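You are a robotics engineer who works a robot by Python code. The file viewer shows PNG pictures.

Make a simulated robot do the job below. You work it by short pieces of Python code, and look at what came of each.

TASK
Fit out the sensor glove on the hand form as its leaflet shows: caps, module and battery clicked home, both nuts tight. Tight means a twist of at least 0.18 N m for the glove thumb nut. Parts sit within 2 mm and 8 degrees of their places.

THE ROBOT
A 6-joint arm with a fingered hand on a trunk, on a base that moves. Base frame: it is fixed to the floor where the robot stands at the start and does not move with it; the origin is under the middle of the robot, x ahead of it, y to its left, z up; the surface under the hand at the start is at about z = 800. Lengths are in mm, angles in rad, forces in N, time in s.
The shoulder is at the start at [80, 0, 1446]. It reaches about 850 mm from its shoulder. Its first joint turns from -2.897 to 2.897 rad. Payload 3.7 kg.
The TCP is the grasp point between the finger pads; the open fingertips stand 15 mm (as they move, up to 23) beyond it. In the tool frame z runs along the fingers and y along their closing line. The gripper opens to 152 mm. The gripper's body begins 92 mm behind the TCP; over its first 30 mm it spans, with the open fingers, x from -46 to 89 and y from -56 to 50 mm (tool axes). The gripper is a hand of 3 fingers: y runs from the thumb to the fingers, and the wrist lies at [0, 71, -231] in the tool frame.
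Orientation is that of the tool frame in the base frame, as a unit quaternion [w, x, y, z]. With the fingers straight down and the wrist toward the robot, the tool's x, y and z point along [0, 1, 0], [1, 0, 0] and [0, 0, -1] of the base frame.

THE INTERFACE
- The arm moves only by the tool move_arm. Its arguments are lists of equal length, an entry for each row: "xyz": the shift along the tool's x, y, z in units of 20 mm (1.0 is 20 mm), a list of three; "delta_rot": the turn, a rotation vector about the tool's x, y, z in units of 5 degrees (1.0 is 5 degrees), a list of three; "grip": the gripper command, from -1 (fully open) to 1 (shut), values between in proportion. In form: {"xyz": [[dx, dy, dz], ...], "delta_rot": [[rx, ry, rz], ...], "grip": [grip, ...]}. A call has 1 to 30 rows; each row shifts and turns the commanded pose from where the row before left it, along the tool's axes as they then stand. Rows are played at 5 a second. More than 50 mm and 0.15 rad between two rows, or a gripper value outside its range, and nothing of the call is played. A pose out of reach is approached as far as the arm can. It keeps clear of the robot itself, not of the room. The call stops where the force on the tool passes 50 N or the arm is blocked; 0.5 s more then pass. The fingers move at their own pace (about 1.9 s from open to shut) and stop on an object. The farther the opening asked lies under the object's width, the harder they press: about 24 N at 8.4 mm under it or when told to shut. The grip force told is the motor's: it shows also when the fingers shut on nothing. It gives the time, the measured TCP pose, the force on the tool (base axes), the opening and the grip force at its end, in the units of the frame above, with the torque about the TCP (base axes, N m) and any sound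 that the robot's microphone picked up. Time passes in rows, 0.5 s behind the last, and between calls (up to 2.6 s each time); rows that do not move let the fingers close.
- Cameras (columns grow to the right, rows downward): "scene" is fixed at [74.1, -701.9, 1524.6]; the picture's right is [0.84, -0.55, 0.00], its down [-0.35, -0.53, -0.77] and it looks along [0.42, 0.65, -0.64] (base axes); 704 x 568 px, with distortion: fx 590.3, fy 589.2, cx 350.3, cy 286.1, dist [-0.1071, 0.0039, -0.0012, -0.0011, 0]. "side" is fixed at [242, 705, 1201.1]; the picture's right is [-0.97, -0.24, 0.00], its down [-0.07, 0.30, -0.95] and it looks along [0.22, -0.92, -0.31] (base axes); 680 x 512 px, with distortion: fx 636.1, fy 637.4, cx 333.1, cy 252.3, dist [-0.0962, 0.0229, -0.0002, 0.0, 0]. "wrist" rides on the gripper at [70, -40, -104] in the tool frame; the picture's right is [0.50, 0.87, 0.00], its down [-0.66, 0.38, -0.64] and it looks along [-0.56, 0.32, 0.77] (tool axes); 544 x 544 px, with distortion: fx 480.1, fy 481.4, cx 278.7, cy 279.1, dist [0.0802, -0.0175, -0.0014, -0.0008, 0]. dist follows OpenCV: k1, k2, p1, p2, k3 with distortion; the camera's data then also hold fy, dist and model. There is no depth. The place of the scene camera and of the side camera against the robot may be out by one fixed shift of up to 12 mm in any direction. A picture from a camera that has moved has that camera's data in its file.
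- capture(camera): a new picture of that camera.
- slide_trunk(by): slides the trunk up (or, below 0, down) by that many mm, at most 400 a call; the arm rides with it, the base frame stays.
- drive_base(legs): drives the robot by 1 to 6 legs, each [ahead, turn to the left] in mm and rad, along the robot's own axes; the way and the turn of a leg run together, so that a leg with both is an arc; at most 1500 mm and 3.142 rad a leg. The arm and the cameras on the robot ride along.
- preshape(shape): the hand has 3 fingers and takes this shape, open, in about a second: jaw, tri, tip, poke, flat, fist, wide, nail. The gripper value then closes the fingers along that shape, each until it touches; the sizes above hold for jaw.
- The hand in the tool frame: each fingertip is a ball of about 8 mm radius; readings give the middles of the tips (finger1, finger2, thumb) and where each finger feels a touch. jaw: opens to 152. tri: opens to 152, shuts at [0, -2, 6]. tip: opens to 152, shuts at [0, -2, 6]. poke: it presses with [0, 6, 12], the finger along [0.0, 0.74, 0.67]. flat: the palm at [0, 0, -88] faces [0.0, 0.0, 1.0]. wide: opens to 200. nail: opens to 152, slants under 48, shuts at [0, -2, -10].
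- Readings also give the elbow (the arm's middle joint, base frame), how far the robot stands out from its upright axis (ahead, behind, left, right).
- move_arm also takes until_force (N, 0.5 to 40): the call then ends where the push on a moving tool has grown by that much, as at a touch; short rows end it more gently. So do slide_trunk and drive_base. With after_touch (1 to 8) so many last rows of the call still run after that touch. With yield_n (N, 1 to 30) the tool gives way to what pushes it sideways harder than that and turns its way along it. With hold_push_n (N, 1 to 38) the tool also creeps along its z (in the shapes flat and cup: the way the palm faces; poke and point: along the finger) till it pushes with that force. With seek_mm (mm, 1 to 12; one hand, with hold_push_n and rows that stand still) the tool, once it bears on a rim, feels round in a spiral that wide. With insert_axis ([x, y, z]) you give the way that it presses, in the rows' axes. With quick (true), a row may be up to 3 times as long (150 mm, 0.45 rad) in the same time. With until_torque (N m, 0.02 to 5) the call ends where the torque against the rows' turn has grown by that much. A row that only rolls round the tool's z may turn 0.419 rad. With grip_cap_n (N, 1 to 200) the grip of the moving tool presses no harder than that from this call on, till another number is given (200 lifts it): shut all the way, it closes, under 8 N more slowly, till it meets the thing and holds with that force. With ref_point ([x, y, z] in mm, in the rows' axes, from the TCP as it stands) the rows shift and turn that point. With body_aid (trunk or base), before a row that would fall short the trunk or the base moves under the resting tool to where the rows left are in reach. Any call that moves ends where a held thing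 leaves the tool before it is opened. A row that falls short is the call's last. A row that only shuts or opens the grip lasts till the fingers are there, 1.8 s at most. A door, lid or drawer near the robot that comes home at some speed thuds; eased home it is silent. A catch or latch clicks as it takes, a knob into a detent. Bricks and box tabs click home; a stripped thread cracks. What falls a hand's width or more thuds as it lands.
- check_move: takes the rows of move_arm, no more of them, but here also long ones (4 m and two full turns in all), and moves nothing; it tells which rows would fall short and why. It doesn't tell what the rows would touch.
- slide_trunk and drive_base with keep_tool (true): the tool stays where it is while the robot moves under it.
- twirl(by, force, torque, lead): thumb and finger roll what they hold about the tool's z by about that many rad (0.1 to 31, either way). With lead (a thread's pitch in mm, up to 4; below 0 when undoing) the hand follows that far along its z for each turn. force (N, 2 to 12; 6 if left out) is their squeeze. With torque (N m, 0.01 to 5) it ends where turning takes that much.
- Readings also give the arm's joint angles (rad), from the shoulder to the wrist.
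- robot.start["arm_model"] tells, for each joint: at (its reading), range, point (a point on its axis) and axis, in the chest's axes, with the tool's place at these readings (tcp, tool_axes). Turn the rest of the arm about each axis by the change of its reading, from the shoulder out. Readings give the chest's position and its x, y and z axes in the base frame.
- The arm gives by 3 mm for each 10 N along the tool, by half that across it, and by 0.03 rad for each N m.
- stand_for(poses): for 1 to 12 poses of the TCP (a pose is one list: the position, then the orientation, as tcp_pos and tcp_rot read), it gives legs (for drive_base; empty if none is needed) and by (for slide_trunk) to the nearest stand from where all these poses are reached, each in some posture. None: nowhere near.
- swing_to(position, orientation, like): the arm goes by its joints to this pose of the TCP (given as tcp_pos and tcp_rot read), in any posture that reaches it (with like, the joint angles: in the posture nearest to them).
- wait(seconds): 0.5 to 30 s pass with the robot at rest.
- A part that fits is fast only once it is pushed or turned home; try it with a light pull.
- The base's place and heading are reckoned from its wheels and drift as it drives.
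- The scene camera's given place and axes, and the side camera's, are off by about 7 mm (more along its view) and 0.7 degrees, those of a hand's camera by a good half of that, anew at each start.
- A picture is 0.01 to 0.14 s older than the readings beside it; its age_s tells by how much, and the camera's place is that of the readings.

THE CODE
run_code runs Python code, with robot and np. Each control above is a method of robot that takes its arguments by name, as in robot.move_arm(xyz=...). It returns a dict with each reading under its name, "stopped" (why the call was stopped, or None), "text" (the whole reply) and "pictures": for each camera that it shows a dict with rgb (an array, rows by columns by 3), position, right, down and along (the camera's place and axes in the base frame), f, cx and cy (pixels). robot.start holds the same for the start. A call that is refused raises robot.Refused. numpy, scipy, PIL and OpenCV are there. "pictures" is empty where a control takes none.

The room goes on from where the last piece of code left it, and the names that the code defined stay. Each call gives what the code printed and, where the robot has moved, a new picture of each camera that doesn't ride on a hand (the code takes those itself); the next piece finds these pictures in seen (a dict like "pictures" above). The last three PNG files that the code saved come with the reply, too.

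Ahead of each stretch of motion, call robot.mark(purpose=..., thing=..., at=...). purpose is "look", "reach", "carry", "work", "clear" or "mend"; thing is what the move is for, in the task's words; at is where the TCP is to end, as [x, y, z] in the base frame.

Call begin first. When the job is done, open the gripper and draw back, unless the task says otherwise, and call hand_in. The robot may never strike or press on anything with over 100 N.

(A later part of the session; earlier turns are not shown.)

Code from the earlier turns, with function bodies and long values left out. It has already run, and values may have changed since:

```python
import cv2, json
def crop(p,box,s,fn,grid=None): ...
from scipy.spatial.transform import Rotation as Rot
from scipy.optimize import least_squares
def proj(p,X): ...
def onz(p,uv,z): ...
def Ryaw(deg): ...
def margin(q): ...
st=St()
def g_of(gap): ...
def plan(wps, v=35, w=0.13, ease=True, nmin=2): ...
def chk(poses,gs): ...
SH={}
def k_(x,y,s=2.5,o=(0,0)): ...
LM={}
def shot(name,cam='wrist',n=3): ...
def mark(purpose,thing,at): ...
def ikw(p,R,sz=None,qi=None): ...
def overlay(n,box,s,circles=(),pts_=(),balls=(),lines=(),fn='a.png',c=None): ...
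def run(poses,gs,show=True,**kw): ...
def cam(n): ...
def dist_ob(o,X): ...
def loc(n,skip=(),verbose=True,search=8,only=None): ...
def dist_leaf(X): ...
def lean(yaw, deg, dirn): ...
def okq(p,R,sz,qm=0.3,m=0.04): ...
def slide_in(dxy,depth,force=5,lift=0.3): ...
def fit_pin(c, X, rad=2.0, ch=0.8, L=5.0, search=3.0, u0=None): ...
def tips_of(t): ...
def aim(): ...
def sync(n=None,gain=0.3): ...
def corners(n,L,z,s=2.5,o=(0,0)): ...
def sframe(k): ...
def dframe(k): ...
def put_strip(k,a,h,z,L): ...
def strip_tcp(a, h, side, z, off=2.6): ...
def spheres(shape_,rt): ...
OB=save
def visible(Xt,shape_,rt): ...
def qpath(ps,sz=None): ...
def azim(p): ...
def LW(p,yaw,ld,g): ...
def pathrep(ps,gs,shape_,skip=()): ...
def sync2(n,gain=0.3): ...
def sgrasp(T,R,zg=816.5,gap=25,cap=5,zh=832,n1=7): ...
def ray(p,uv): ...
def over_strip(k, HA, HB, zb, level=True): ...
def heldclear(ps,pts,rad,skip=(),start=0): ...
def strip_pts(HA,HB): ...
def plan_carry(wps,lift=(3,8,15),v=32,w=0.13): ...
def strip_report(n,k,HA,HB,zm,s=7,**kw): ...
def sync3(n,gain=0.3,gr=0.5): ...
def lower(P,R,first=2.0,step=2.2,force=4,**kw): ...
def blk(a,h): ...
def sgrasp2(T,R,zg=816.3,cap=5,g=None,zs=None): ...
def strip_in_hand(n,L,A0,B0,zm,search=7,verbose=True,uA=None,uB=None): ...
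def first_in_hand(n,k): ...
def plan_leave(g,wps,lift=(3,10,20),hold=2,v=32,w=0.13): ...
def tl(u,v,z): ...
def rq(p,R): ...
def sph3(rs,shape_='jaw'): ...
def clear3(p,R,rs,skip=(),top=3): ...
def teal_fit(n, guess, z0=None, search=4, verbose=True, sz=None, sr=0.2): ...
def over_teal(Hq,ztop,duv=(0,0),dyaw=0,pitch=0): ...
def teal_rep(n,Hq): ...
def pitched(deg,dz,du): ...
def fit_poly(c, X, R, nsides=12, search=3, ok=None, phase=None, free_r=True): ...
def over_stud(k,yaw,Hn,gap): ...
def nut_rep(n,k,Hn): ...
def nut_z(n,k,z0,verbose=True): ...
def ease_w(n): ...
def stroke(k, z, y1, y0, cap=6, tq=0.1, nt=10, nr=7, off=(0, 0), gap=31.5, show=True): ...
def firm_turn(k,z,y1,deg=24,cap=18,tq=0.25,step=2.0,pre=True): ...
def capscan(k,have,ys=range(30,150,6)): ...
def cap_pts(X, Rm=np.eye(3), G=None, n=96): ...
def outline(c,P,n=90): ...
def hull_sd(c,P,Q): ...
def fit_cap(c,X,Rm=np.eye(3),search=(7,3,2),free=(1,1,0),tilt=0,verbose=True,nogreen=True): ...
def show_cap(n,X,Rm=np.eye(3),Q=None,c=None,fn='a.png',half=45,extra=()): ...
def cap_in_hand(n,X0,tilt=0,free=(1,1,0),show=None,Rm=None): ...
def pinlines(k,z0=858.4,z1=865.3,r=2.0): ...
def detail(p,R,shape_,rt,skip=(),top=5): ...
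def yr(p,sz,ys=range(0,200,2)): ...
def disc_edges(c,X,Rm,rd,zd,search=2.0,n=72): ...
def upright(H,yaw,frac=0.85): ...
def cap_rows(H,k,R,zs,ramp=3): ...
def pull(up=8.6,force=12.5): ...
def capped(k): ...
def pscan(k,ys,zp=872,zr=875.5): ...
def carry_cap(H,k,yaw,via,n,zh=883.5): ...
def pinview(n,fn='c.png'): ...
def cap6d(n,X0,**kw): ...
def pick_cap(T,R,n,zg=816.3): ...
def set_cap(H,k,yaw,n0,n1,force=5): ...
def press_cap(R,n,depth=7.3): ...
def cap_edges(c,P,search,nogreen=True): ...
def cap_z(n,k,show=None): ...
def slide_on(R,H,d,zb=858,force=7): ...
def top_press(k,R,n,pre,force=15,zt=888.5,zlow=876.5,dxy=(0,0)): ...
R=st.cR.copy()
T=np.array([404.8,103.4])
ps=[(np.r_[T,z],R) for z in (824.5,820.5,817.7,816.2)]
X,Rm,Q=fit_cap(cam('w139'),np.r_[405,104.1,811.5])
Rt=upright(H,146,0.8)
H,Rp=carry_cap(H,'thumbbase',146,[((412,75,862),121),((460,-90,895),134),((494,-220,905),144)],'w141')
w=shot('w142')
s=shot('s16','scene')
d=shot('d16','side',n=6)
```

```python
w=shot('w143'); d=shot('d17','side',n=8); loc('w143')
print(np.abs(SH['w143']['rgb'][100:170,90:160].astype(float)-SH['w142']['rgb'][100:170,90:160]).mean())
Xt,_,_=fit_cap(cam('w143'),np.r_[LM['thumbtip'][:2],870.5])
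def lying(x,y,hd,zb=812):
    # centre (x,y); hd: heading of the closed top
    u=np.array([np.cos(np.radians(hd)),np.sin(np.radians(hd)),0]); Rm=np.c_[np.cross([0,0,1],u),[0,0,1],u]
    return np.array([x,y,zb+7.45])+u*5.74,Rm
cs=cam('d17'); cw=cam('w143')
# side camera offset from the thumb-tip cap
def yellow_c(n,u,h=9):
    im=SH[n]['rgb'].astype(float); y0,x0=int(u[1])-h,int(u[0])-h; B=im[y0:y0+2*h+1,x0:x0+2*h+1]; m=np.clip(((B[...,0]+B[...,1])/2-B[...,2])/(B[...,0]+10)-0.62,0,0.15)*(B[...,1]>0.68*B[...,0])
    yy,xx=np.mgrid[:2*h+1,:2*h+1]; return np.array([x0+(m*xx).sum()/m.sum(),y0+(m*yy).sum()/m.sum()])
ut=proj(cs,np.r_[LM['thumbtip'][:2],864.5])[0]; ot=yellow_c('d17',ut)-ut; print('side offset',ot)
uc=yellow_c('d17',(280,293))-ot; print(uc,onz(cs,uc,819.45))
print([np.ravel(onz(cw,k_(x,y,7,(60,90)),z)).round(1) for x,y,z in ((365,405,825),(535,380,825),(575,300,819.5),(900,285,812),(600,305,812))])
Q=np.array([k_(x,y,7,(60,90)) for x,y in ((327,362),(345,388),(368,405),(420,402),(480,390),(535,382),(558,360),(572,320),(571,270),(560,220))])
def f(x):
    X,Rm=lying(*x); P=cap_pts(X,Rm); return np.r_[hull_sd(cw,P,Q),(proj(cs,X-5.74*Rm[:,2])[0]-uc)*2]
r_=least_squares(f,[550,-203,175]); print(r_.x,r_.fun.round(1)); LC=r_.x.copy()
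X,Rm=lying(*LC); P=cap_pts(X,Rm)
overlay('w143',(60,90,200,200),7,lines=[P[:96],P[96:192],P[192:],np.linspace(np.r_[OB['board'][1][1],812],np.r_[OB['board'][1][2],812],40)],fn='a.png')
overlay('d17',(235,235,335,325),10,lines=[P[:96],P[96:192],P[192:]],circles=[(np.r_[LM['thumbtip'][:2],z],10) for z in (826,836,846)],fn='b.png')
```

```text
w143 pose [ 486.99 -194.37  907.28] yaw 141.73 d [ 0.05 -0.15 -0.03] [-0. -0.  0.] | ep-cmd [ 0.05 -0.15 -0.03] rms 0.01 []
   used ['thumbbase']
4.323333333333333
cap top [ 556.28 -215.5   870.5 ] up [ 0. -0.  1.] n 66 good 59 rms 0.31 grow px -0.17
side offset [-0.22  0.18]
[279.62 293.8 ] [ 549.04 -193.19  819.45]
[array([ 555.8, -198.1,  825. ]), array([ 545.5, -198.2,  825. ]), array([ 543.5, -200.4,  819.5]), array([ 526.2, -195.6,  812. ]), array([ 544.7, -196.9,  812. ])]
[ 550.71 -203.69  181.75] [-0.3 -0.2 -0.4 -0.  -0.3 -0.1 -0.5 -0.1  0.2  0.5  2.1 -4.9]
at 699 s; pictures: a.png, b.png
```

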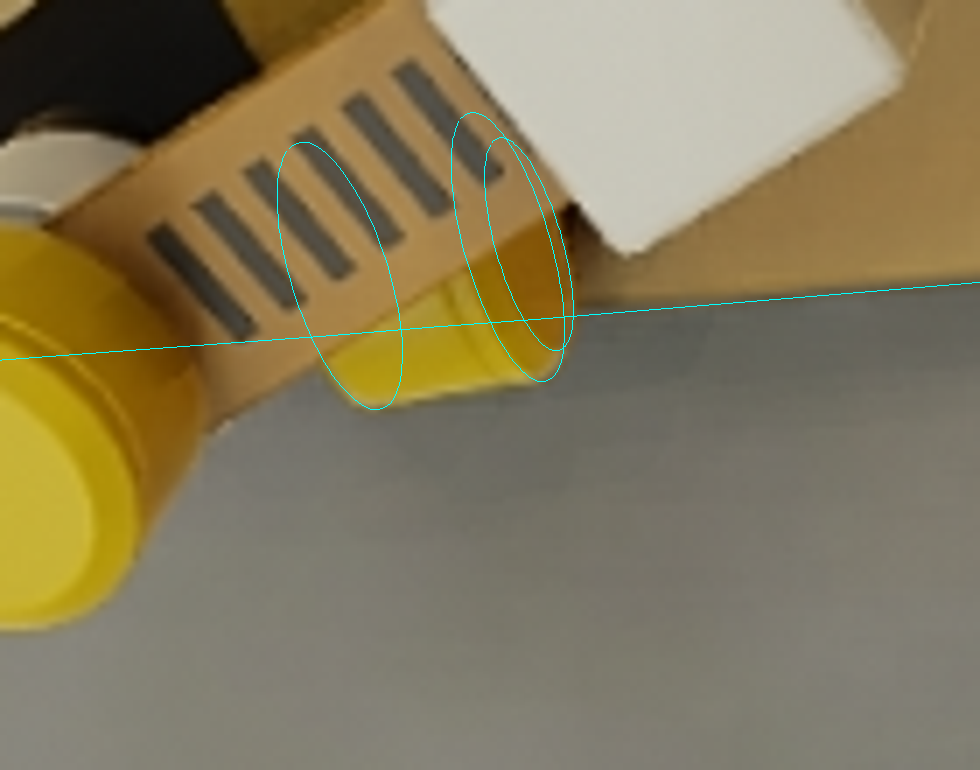

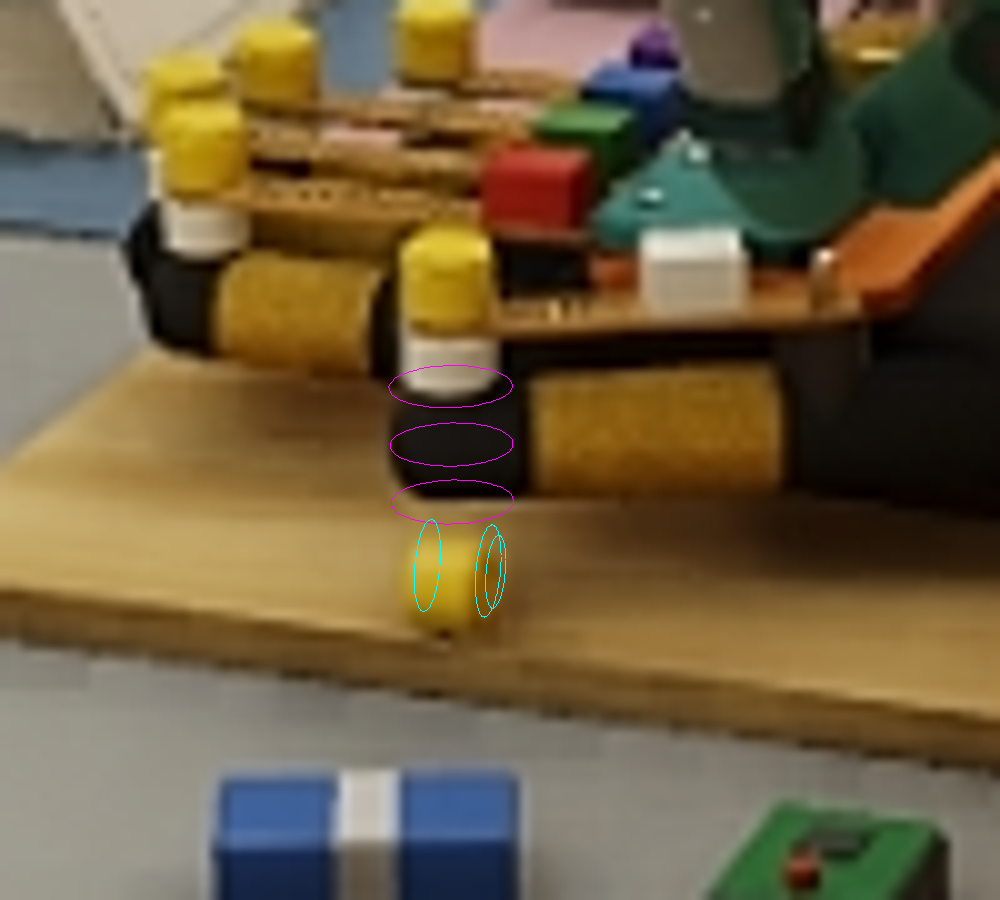

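```python
def f(x):
    X,Rm=lying(*x); P=cap_pts(X,Rm); return np.r_[hull_sd(cw,P,Q),(proj(cs,X-5.74*Rm[:,2])[0]-uc)*1.5]
r_=least_squares(f,[550,-203,175,811]); print(r_.x,r_.fun.round(1))
# board height from its edge in two cameras
for zb in (809,810,811,812):
    E=[np.ravel(onz(cw,k_(x,y,1.8),zb)) for x,y in ((0,259),(300,238),(600,211),(960,173))]
    print(zb,np.round(E,1).tolist(),'side px',[k.round(1).tolist() for k in (proj(cs,np.array(E))-np.array([235,235])+0.5+ot)*10])
crop(SH['d17'],(215,265,415,325),7,'a.png',grid=10)
```

```text
[ 552.02 -202.23  181.38  808.3 ] [ 0.3  0.3  0.1  0.2 -0.2 -0.  -0.4 -0.   0.3  0.6  0.  -0.1]
809 [[609.4, -199.7, 809.0], [536.5, -195.1, 809.0], [463.8, -190.7, 809.0], [381.7, -185.6, 809.0]] side px [[112.1, 603.6], [527.8, 658.8], [961.1, 715.0], [1471.7, 781.1]]
810 [[608.7, -200.1, 810.0], [536.2, -195.4, 810.0], [463.9, -191.1, 810.0], [382.1, -186.1, 810.0]] side px [[116.4, 597.5], [530.2, 652.3], [961.4, 708.1], [1469.5, 773.7]]
811 [[608.1, -200.4, 811.0], [536.0, -195.8, 811.0], [464.0, -191.6, 811.0], [382.6, -186.5, 811.0]] side px [[120.7, 591.4], [532.6, 645.8], [961.7, 701.1], [1467.2, 766.3]]
812 [[607.4, -200.8, 812.0], [535.7, -196.2, 812.0], [464.0, -192.0, 812.0], [383.1, -187.0, 812.0]] side px [[125.1, 585.3], [535.0, 639.3], [962.0, 694.2], [1464.9, 758.9]]
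at 699 s; pictures: a.png
```

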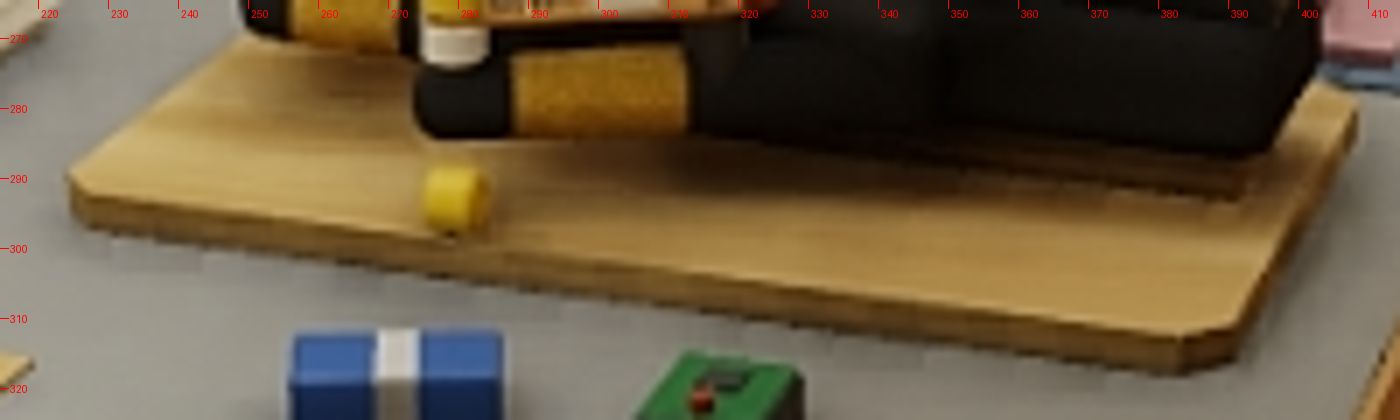

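```python
def f(x):
    X,Rm=lying(*x,810); P=cap_pts(X,Rm); return np.r_[hull_sd(cw,P,Q),(proj(cs,X-5.74*Rm[:,2])[0]-uc)*0.7]
r_=least_squares(f,[550,-203,175]); LC=r_.x.copy(); print(LC)
OB['board']=OB['board'][:3]+(810.2,)
TA=np.r_[LM['thumbbase'][:2],837]; TB=np.r_[LM['thumbtip'][:2],837]
def d_thumb(X):
    e=(TB-TA)/np.linalg.norm(TB-TA); t=np.clip((X-TA)@e,-40,np.linalg.norm(TB-TA)); return np.linalg.norm(X-TA-np.outer(t,e),axis=1)-10.6
def d_cyl(X,xy,r,z0,z1):
    d=np.linalg.norm(X[:,:2]-xy,axis=1)-r; dz=np.maximum(z0-X[:,2],X[:,2]-z1); return np.where((d<0)&(dz<0),np.maximum(d,dz),np.hypot(np.maximum(d,0),np.maximum(dz,0)))
def d_lying(X,L,zb):
    T_,Rm=lying(*L,zb); Y=(X-T_)@Rm; return d_cyl(Y,np.zeros(2),7.45,-11.48,0)
def d_prism(X,o,z0):
    cnt=o[1].astype(np.float32).reshape(-1,1,2); d=np.array([-cv2.pointPolygonTest(cnt,(float(x[0]),float(x[1])),True) for x in X]); dz=np.maximum(z0-X[:,2],X[:,2]-o[3])
    return np.where((d<0)&(dz<0),np.maximum(d,dz),np.hypot(np.maximum(d,0),np.maximum(dz,0)))
def detail2(p,R,rt,L=None,zb=810,top=4):
    sp=spheres('jaw',rt) if np.isscalar(rt) else sph3(rt); X=np.array(p)+sp[:,:3]@R.T; D={}
    for k,o in OB.items():
        if k in ('thumb','sptt','c_thumbtip','pin_thumbtip','s_white','b_white','post','pin_thumbbase'): continue
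        D[k]=dist_ob(o,X)
    D['gthumb']=d_thumb(X); D['ttcap']=d_cyl(X,LM['thumbtip'][:2],7.6,846,871); D['strip']=d_prism(X,OB['s_white'],856); D['block']=d_prism(X,OB['b_white'],858); D['post']=d_cyl(X,LM['thumbbase'][:2],6.5,840,866.2)
    D['table']=X[:,2]-800; D['leaflet']=dist_leaf(X)
    if L is not None: D['CAP']=d_lying(X,L,zb)
    return sorted((round(float((d-sp[:,3]).min()),1),k,int((d-sp[:,3]).argmin())) for k,d in D.items())[:top]
Cc=np.array([LC[0],LC[1],817.45])
def pinch_pose(Cc,hd,ld,yt=9.0,up=3.6):
    psi=hd+90-120; R=lean(psi,ld,hd-90); b=np.array([np.cos(np.radians(-30)),np.sin(np.radians(-30)),0])
    return Cc-R@(b*yt+[0,0,6.0+up]),R
for ld in (0,8,14,20):
    p,R=pinch_pose(Cc,LC[2],ld); print(ld,p,okq(p,R,1476),margin(ikw(p,R)[0]).round(2),'open',detail2(p,R,20.5,LC),'shut',detail2(p,R,(14.5,7,14.5),None,top=2))
    for dv in ([0,0,1],[0,0.5,0.87],[0,0.8,0.6]): print('     ',dv,min(detail2(p+np.array(dv)*t,R,20.5,LC,top=1)[0] for t in range(3,50,3)))
```

```text
[ 551.38 -202.95  181.24]
0 [ 551.18 -193.96  827.05] True 0.34 open [(-5.2, 'gthumb', 2), (-3.1, 'block', 4), (0.2, 'strip', 3), (0.8, 'board', 0)] shut [(-4.2, 'gthumb', 2), (-2.4, 'block', 4)]
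      [0, 0, 1] (-5.0, 'gthumb', 2)
      [0, 0.5, 0.87] (-3.7, 'gthumb', 2)
      [0, 0.8, 0.6] (-2.9, 'gthumb', 2)
8 [ 551.15 -192.71  825.7 ] True 0.56 open [(-2.6, 'gthumb', 2), (1.1, 'board', 0), (3.5, 'CAP', 0), (3.7, 'block', 4)] shut [(-1.7, 'gthumb', 2), (0.7, 'board', 0)]
      [0, 0, 1] (-2.4, 'gthumb', 1)
      [0, 0.5, 0.87] (-1.0, 'gthumb', 2)
      [0, 0.8, 0.6] (-0.2, 'gthumb', 2)
14 [ 551.14 -191.9   824.59] True 0.72 open [(-0.6, 'gthumb', 2), (1.2, 'board', 0), (3.4, 'table', 7), (3.5, 'CAP', 14)] shut [(0.3, 'gthumb', 2), (0.5, 'board', 0)]
      [0, 0, 1] (-1.6, 'gthumb', 14)
      [0, 0.5, 0.87] (0.7, 'gthumb', 1)
      [0, 0.8, 0.6] (1.7, 'gthumb', 1)
20 [ 551.12 -191.22  823.39] True 0.86 open [(0.2, 'table', 7), (1.2, 'gthumb', 1), (1.3, 'board', 0), (3.5, 'CAP', 14)] shut [(0.3, 'board', 0), (1.7, 'gthumb', 15)]
      [0, 0, 1] (-1.4, 'gthumb', 14)
      [0, 0.5, 0.87] (1.8, 'gthumb', 1)
      [0, 0.8, 0.6] (2.0, 'table', 7)
at 699 s; pictures: none, as the robot has not moved
```

```python
def rng(ok,ys):
    out=[]; 
    for y,o in zip(ys,ok):
        if o:
            if out and y-out[-1][1]<=ys[1]-ys[0]: out[-1][1]=y
            else: out.append([y,y])
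    return out
ys=list(range(-180,180,10))
for P_ in ((540,-40,822),(480,20,822),(580,-150,822)):
  for sz in (1476,1400):
    for nm,off in (('f2+th',-120),('f1+f2',0)):
        print(P_,sz,nm,[(ld,rng([okq(np.array(P_,float),lean(y,ld,y+off),sz) for y in ys],ys)) for ld in (0,20,40,58)])
```

```text
(540, -40, 822) 1476 f2+th [(0, [[-180, -180], [-160, 170]]), (20, [[-180, -170], [-140, 170]]), (40, [[-180, -170], [-120, 40], [170, 170]]), (58, [[-100, 10]])]
(540, -40, 822) 1476 f1+f2 [(0, [[-180, -180], [-160, 170]]), (20, [[-180, -60], [90, 170]]), (40, [[-150, -100], [130, 170]]), (58, [])]
(540, -40, 822) 1400 f2+th [(0, [[-180, -180], [-150, -60], [90, 170]]), (20, [[-180, -170], [-140, -40], [90, 170]]), (40, [[-180, -170], [-130, -10], [80, 170]]), (58, [[-180, -160], [-120, 0], [40, 40]])]
(540, -40, 822) 1400 f1+f2 [(0, [[-180, -180], [-150, -60], [90, 170]]), (20, [[-180, -70], [100, 170]]), (40, [[-180, -180], [-160, -80], [110, 170]]), (58, [[-140, -100], [130, 170]])]
(480, 20, 822) 1476 f2+th [(0, [[-180, -160], [-140, -10], [60, 170]]), (20, [[-180, -160], [-120, 170]]), (40, [[-180, -150], [-100, 80], [160, 170]]), (58, [[-140, -140], [-70, 30]])]
(480, 20, 822) 1476 f1+f2 [(0, [[-180, -160], [-140, -10], [60, 170]]), (20, [[-180, -30], [80, 170]]), (40, [[-180, -170], [-130, -80], [140, 170]]), (58, [[-130, -130]])]
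(480, 20, 822) 1400 f2+th [(0, [[-180, -160], [-140, -50], [110, 170]]), (20, [[-180, -160], [-130, -20], [110, 170]]), (40, [[-180, -150], [-110, 0], [110, 170]]), (58, [[-180, -140], [-100, 10], [80, 80]])]
(480, 20, 822) 1400 f1+f2 [(0, [[-180, -160], [-140, -50], [110, 170]]), (20, [[-180, -160], [-140, -70], [120, 170]]), (40, [[-180, -160], [-140, -80], [130, 170]]), (58, [[-180, -170], [-130, -90], [150, 170]])]
(580, -150, 822) 1476 f2+th [(0, [[-180, 160]]), (20, [[-160, 170]]), (40, [[-180, -180], [-140, 0], [170, 170]]), (58, [[-120, -20]])]
(580, -150, 822) 1476 f1+f2 [(0, [[-180, 160]]), (20, [[-180, -100], [80, 170]]), (40, [[-170, -130], [120, 150]]), (58, [])]
(580, -150, 822) 1400 f2+th [(0, [[-170, -80], [60, 160]]), (20, [[-160, -50], [60, 170]]), (40, [[-150, -30], [40, 50], [120, 170]]), (58, [[-180, -180], [-140, 10]])]
(580, -150, 822) 1400 f1+f2 [(0, [[-170, -80], [60, 160]]), (20, [[-180, -90], [70, 170]]), (40, [[-180, -100], [90, 160]]), (58, [[-160, -130], [120, 150]])]
at 699 s; pictures: none, as the robot has not moved
```

```python
sync(); st.cR=SH['w143']['eR'].copy(); print(st.cp)
pg,Rg=pinch_pose(Cc,LC[2]-2,18,yt=9.8,up=3.5); dv=np.array([0,0.62,0.785]); print(pg,detail2(pg,Rg,20,LC),detail2(pg,Rg,(14,7,14),None))
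ph=pg+dv*30; mark('mend','cap',pg)
ps,gs=plan([((520,-172,903),lean(146,8,90),g_of(18)),(ph+[0,4,22],Rg,g_of(24)),(ph,Rg,g_of(24))],v=26)
print(chk(ps,gs).split('\n')[0],min(detail2(p,R,8+38*(1-g),LC,top=1)[0] for (p,R),g in zip(ps,gs)),qpath(ps)[:,8].round(2))
r=run(ps,gs,grip_cap_n=6)
w=shot('w144'); loc('w144'); X,Rm=lying(*LC,810); P=cap_pts(X,Rm)
overlay('w144',(0,0,544,544),1.8,lines=[P[:96],P[96:192],P[192:]],fn='a.png')
```

```text
[ 487.34 -194.88  905.78]
[ 551.54 -190.7   823.46] [(0.9, 'board', 0), (1.1, 'table', 7), (2.4, 'gthumb', 1), (3.1, 'CAP', 0)] [(-0.0, 'board', 0), (1.5, 'gthumb', 15), (5.1, 'table', 7), (9.5, 'ttcap', 16)]
every row is in reach (14.6, 'gthumb', 14) [0.45 0.53 0.59 0.65 0.74 0.79 0.81]
t 700.7 p [ 551.49 -171.92  847.77] yaw 150.38 tilt [-18.09   0.11] | rd-cmd [-0.59  0.21  0.59] fk-cmd [0.5  0.15 0.94] dR [-0.09  0.03 -0.11]
   F [-0.7, -0.9, 0.0] M [-0.01, 0.0, -0.02] gap 24.4 ff 0.0 stop None q [-0.894, -0.058, 0.0, 1.463, -0.866, -1.005, -2.19] trunk 1476.4
   tips [[17.2, 9.6, 5.6], [-16.3, 10.1, 5.8], [0.1, -20.1, 5.2]]
no landmarks
at 701 s; pictures: scene, side, a.png
```

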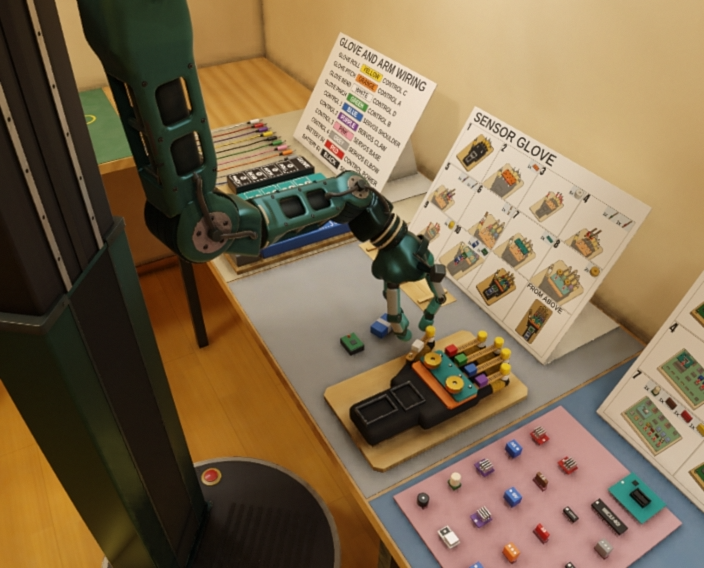

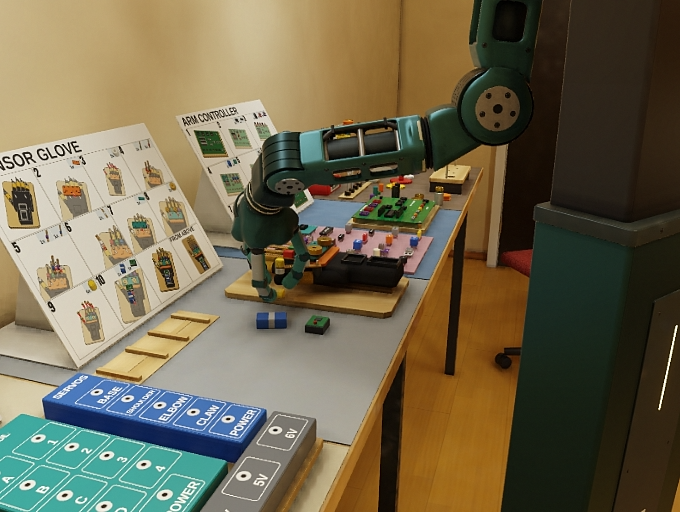

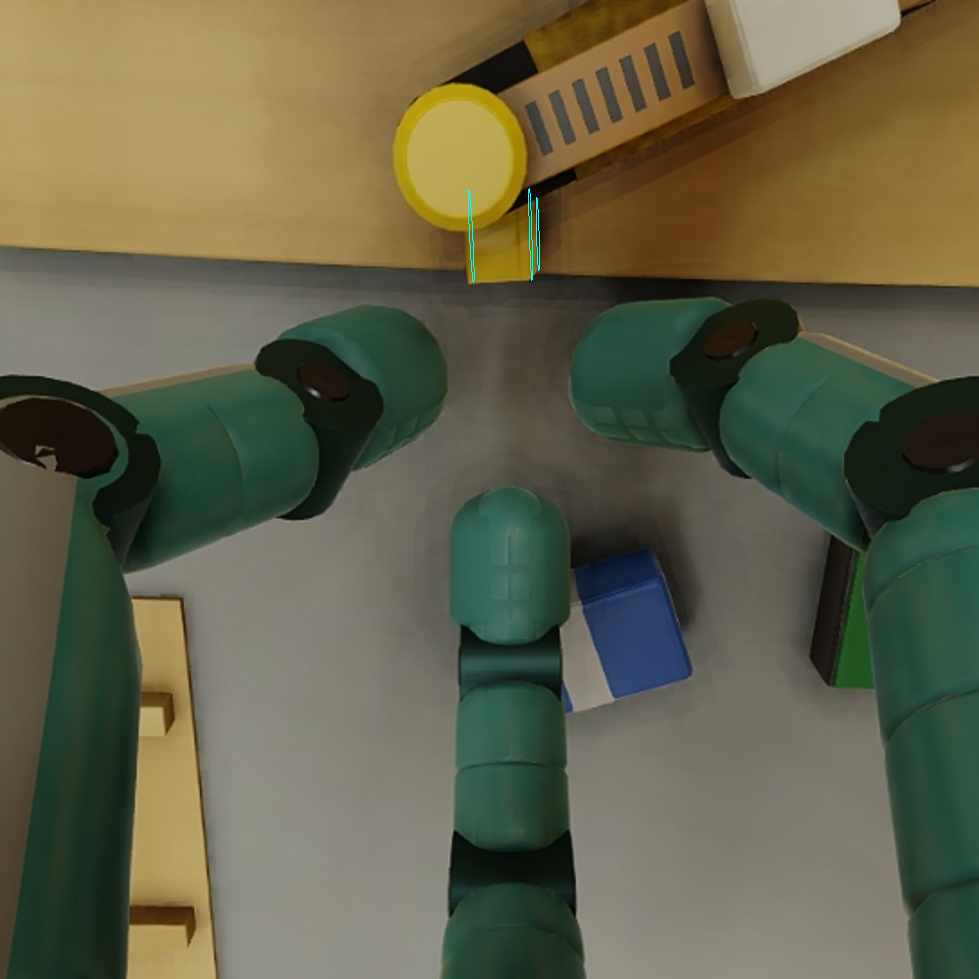

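```python
c=cam('w144'); Xt,_,_=fit_cap(c,np.r_[LM['thumbtip'][:2],870.5])
Q=np.array([k_(x,y,1.8) for x,y in ((467,240),(468,275),(480,284),(525,280),(536,262),(534,220))])
r_=least_squares(lambda x:np.r_[hull_sd(c,cap_pts(*lying(*x,810)),Q),(x[2]-181.2)*0.3],LC); print(r_.x,r_.fun.round(1))
LC=r_.x.copy(); Cc=np.array([LC[0],LC[1],817.45])
pg,Rg=pinch_pose(Cc,LC[2]-1,18,yt=9.8,up=3.6); sync(); st.cR=Rg.copy() if np.linalg.norm(Rot.from_matrix(Rg@st.cR.T).as_rotvec())<0.003 else st.cR
ps=[(pg+dv*t,Rg) for t in (26,20,14,9,5,2,0)]
r=run(ps,[st.g]*len(ps),until_force=3)
w=shot('w145'); X,Rm=lying(*LC,810); P=cap_pts(X,Rm)
overlay('w145',(150,100,410,360),3.4,lines=[P[:96],P[96:192],P[192:]],fn='a.png')
print(np.array(r['fingertips'])@st.R.T+st.p-Cc)
```

```text
cap top [ 556.22 -215.43  870.5 ] up [-0. -0.  1.] n 54 good 54 rms 0.15 grow px 0.04
[ 552.02 -202.82  182.03] [-0.6  0.5  0.4 -0.4  0.1 -0.2  0.2]
t 702.5 p [ 551.63 -191.23  824.59] yaw 151.99 tilt [-18.07  -0.41] | rd-cmd [ 0.2  -0.47  1.25] fk-cmd [-0.54 -0.9   0.84] dR [-0.08  0.02 -0.28]
   F [0.4, -0.7, 0.3] M [0.03, -0.04, -0.01] gap 24.4 ff 0.0 stop None q [-0.815, -0.052, 0.0, 1.363, -0.89, -0.866, -2.183] trunk 1476.4
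   tips [[17.2, 9.6, 5.6], [-16.3, 10.1, 5.8], [0.1, -20.1, 5.2]]
[[-17.15   0.04   4.96]
 [ -1.2   28.01  -4.32]
 [ 17.11   0.57   5.34]]
at 703 s; pictures: scene, side, a.png
```

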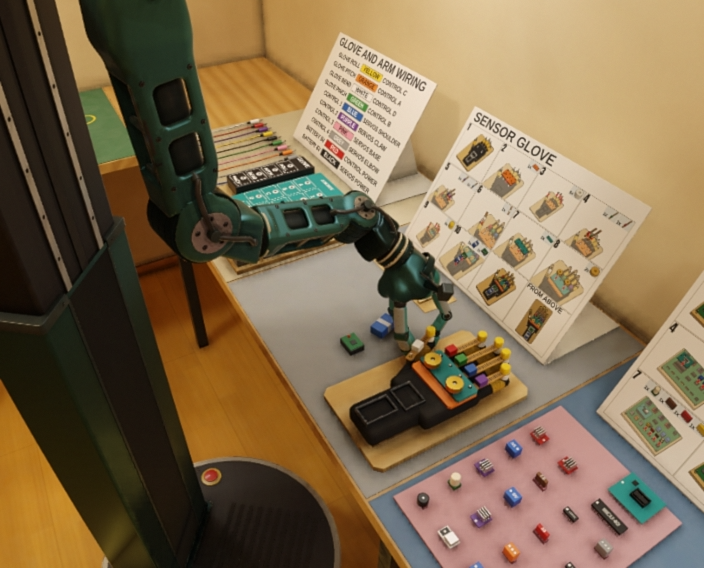

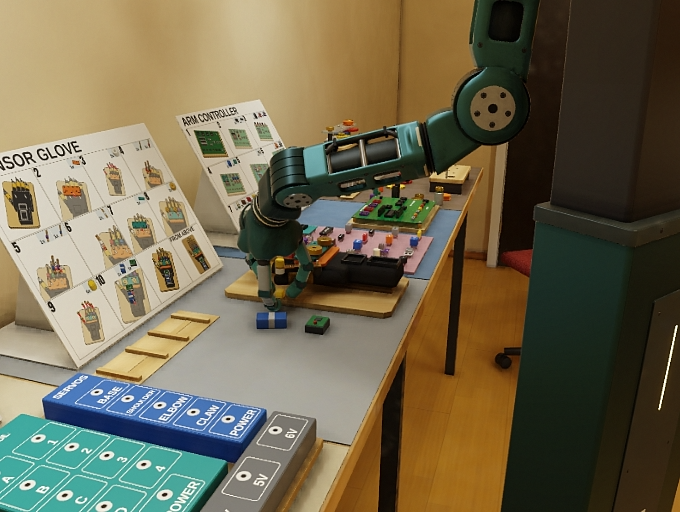

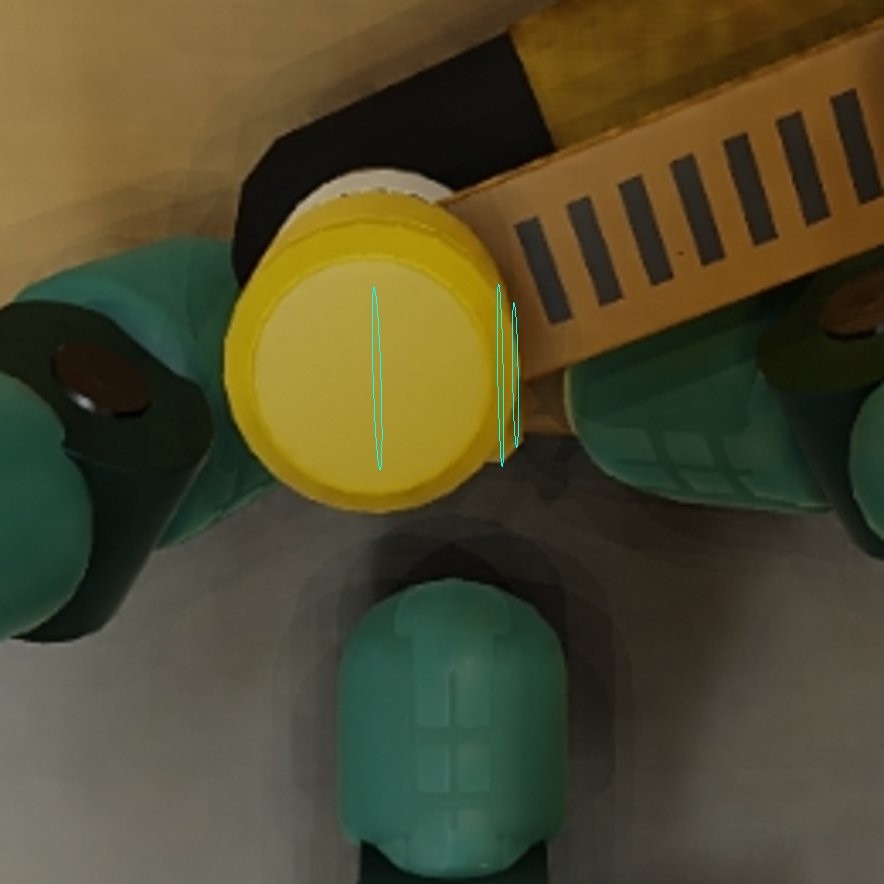

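```python
p1=st.cp+[0.3,-0.9,-1.1]
r=run([(p1,Rg)]*4,[st.g,1,1,1],grip_cap_n=6)
w=shot('w146'); crop(w,(150,100,410,360),3.4,'a.png'); print(np.array(r['fingertips'])@st.R.T+st.p-Cc)
```

```text
t 704.2 p [ 552.42 -192.34  823.45] yaw 151.99 tilt [-18.13  -0.31] | rd-cmd [ 0.79 -0.88  0.75] fk-cmd [-0.15 -0.92  1.25] dR [-0.14  0.12 -0.3 ]
   F [0.5, -0.1, 1.1] M [-0.04, 0.02, 0.03] gap 9.5 ff 4.3 stop None q [-0.813, -0.049, 0.0, 1.356, -0.894, -0.862, -2.182] trunk 1476.4
   tips [[13.0, 6.9, 5.3], [-4.3, 1.8, 4.1], [-0.3, -12.9, 5.6]]
   >> mean force: [-0.4, -0.31, 1.92]
   >> touch: [[9.8, 4.9, 6.8], [1.0, -1.1, 7.7], [2.1, -8.2, 5.5]]
[[-11.96   1.25   3.42]
 [  0.94  13.61   0.67]
 [ 11.81   3.     2.58]]
at 704 s; pictures: scene, side, a.png
```

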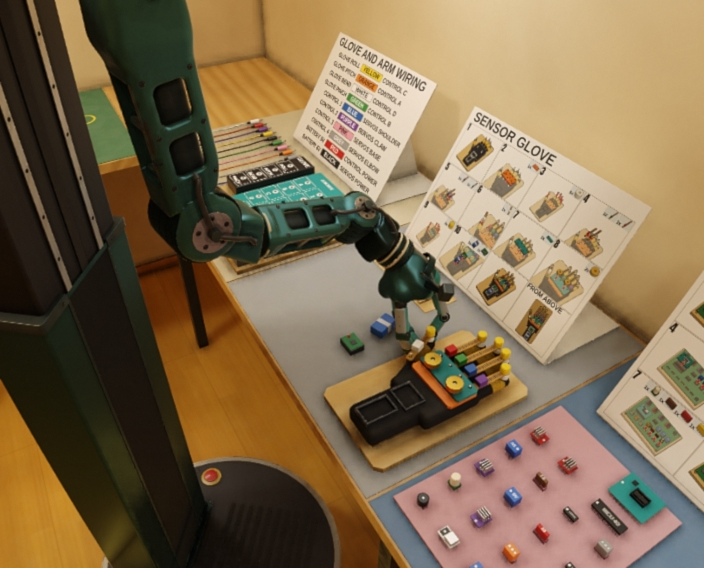

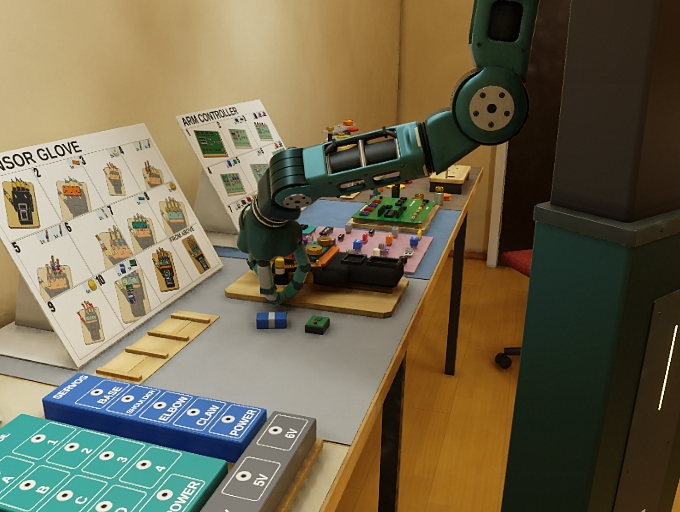

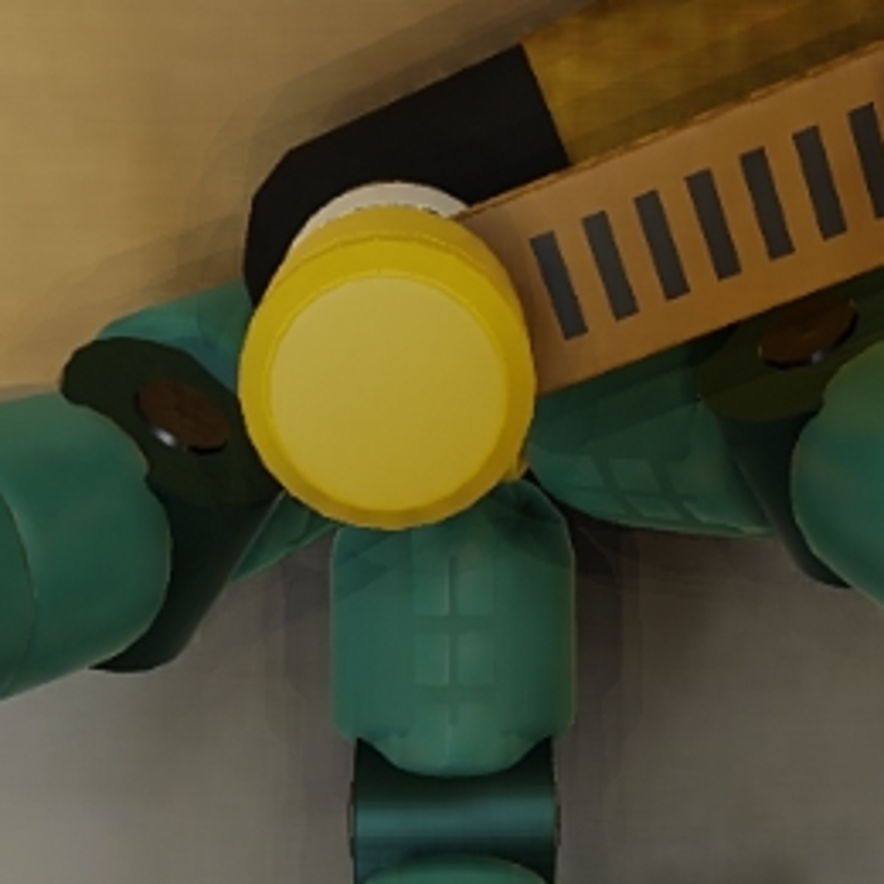

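```python
mark('mend','cap',(590,-151,818))
p0=st.cp.copy(); ps=[(p0+d,Rg) for d in ([0,0.8,1.2],[0,3.5,3],[0.5,9,4.5],[2,15,5],[4,20,5])]
print(min(detail2(p,R,(14,5,14),None,top=1)[0] for p,R in ps))
r=run(ps,[1]*len(ps))
w=shot('w147'); crop(w,(170,120,390,340),4,'a.png')
```

```text
(0.2, 'board', 0)
t 705.6 p [ 556.3  -171.68  827.36] yaw 152.01 tilt [-18.23  -0.37] | rd-cmd [ 0.45 -0.33 -0.25] fk-cmd [-0.05 -0.16  0.07] dR [-0.23  0.07 -0.29]
   F [0.7, -1.3, -0.4] M [-0.01, 0.01, -0.06] gap 9.5 ff 4.0 stop None q [-0.888, -0.035, 0.0, 1.356, -0.904, -0.925, -2.135] trunk 1476.4
   tips [[13.0, 6.9, 5.3], [-4.9, 3.4, 5.1], [0.2, -13.9, 6.4]]
   >> touch: [[10.5, 2.8, 5.9], [1.0, -0.4, 7.0], [2.6, -8.2, 5.8]]
at 706 s; pictures: scene, side, a.png
```

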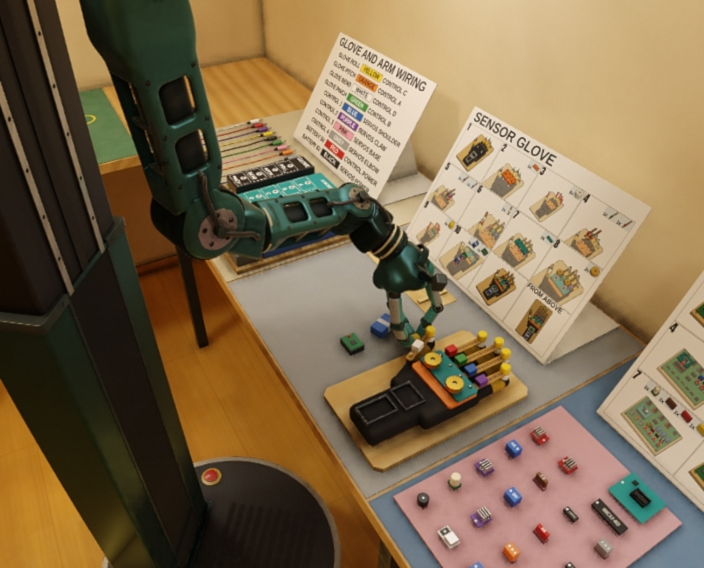

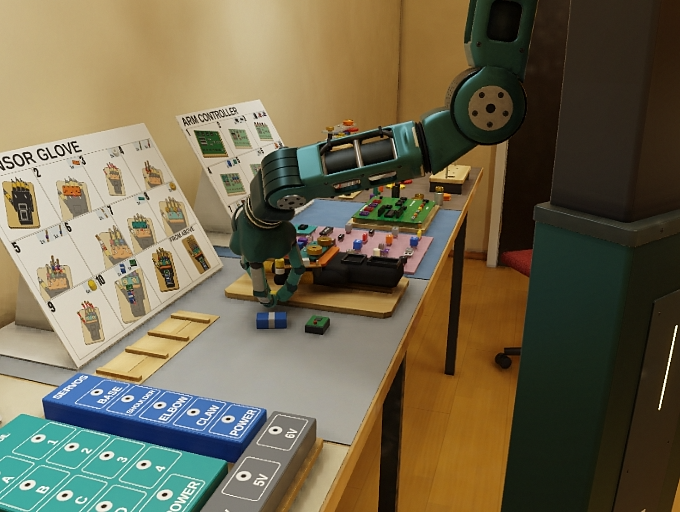

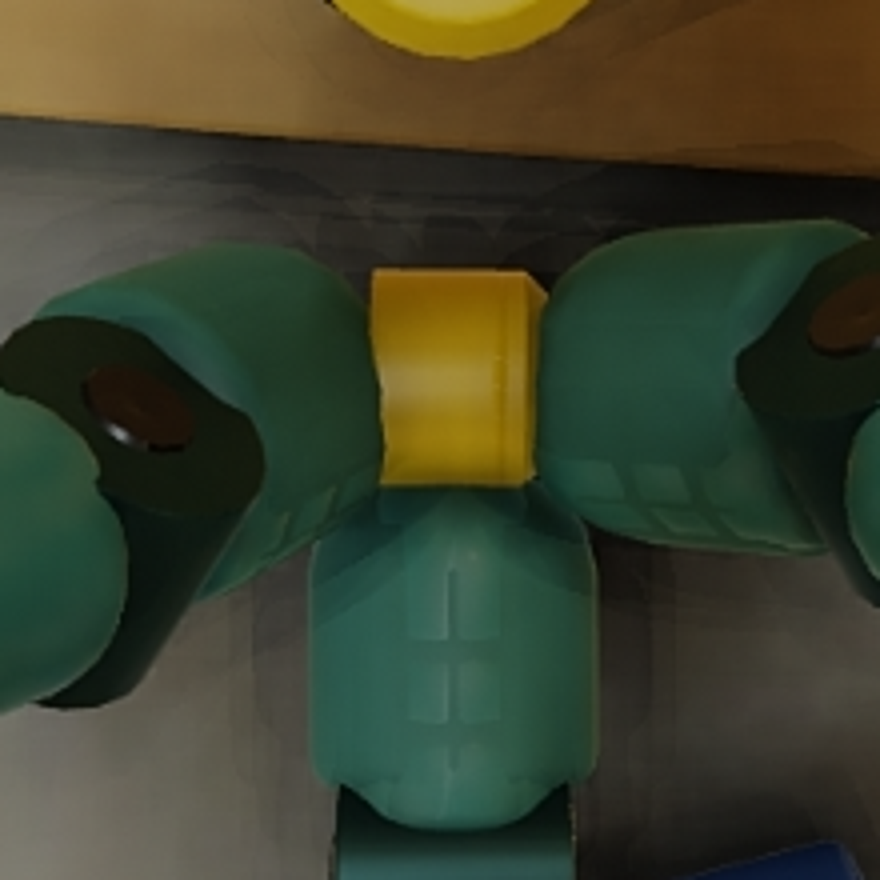

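```python
Rv=Ryaw(152); pv=np.array([590,-150.2,816.2])
ps,gs=plan([((577,-157,827),lean(152,7,92),1),(pv+[0,0,5.5],Rv,1)],v=16)
print(chk(ps,gs).split('\n')[0],min(detail2(p,R,(14,5,14),None,top=1)[0] for p,R in ps))
ps+=[(pv+[0,0,h],Rv) for h in (3,1.3,0)]
r=run(ps,[1]*len(ps),until_force=2.5)
if st.p[2]<818.6:
    if r['stopped']: sync(); st.cR=Rv.copy()
    g=g_of(32); r=run([(st.cp.copy(),Rv)]*3,[g]*3)
w=shot('w148'); crop(w,(150,80,410,340),3.4,'a.png')
```

```text
every row is in reach (5.7, 'table', 0)
t 708.3 p [ 590.68 -149.2   817.3 ] yaw 151.68 tilt [-0.47  0.12] | rd-cmd [0.15 1.1  1.4 ] fk-cmd [1.21 0.9  0.81] dR [-0.47  0.12 -0.32]
   F [0.1, 0.3, -0.2] M [0.01, 0.05, 0.0] gap 9.9 ff 4.3 stop None q [-0.712, 0.047, 0.0, 1.309, -0.463, -0.773, -2.41] trunk 1476.4
   tips [[13.0, 6.9, 5.3], [-4.9, 3.4, 5.1], [0.2, -13.9, 6.4]]
   >> touch: [[10.4, 1.9, 6.3], [0.9, 0.3, 6.3], [2.5, -7.7, 6.7]]
t 710.0 p [ 590.58 -149.23  817.35] yaw 151.68 tilt [-0.47  0.12] | rd-cmd [0.05 1.2  1.5 ] fk-cmd [1.12 0.73 0.81] dR [-0.47  0.12 -0.32]
   F [0.4, -0.7, 0.7] M [-0.01, 0.0, -0.01] gap 32.5 ff 0.1 stop None q [-0.712, 0.047, 0.0, 1.309, -0.463, -0.773, -2.412] trunk 1476.4
   tips [[21.5, 11.8, 6.0], [-19.9, 11.8, 6.0], [0.2, -23.8, 6.6]]
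   >> mean force: [-0.11, 0.13, 0.06]
at 710 s; pictures: scene, side, a.png
```

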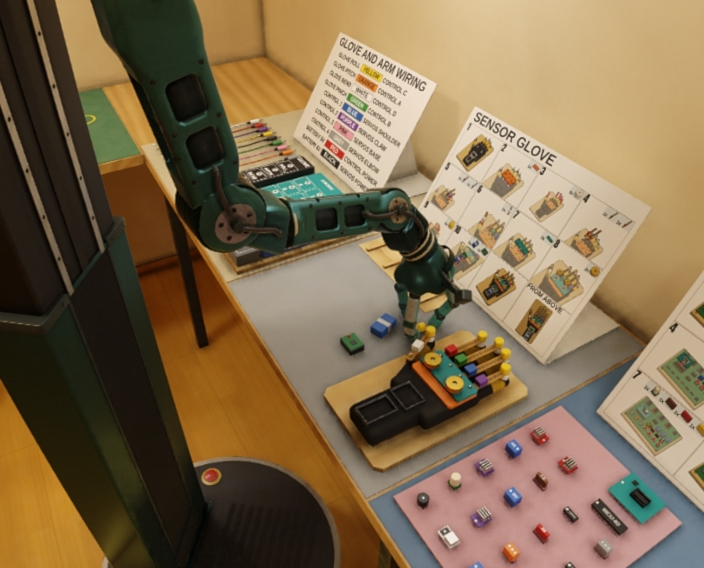

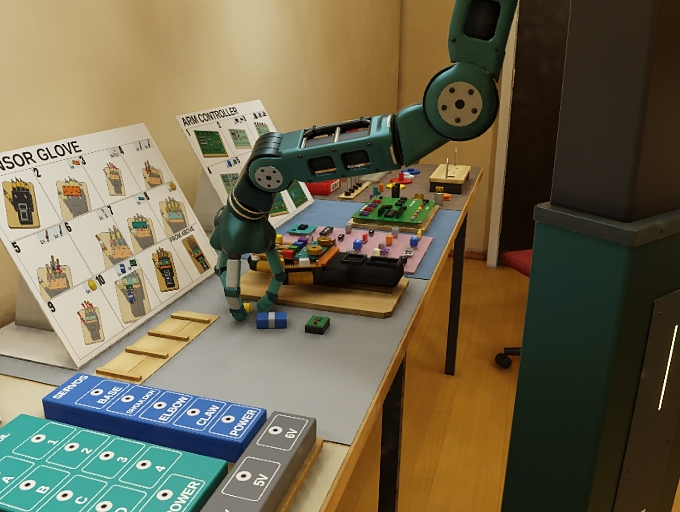

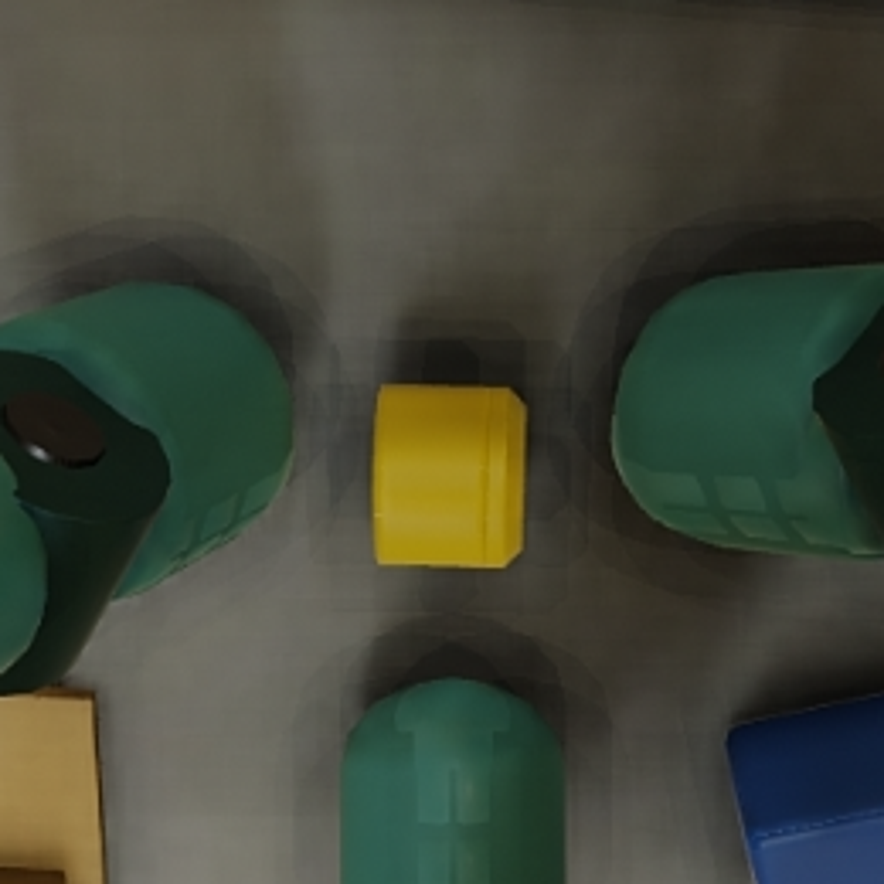

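```python
c=cam('w148'); L=np.array([590.5,-158.5,181.])
for s_ in (6,3,2):
    Q=cap_edges(c,cap_pts(*lying(*L,800)),s_)
    r_=least_squares(lambda x:hull_sd(c,cap_pts(*lying(*x,800)),Q),L,loss='cauchy',f_scale=0.4); L=r_.x
print(L,len(Q),np.sqrt((r_.fun**2).mean())); LC=L.copy()
r2=least_squares(lambda x:hull_sd(c,cap_pts(*lying(*x)),Q),np.r_[L,800],loss='cauchy',f_scale=0.4); print(r2.x)
X,Rm=lying(*L,800); P=cap_pts(X,Rm); sp=spheres('jaw',24.2); W_=st.p+sp[:21,:3]@st.R.T
tp=np.array(st.r['fingertips'])@st.R.T+st.p; print(tp)
overlay('w148',(150,80,410,340),3.8,lines=[P[:96],P[96:192],P[192:]],balls=[(W_[i],sp[i,3]) for i in (0,7,14)],fn='a.png')
sync(); print(st.cp,st.p)
```

```text
[ 590.52 -155.37  180.43] 72 1.04258366697048
[ 590.68 -156.8   182.08  802.24]
[[ 569.98 -162.61  811.51]
 [ 589.62 -126.17  811.17]
 [ 611.43 -160.75  810.8 ]]
[ 590.22 -150.15  816.62] [ 590.58 -149.23  817.35]
at 710 s; pictures: scene, side, a.png
```

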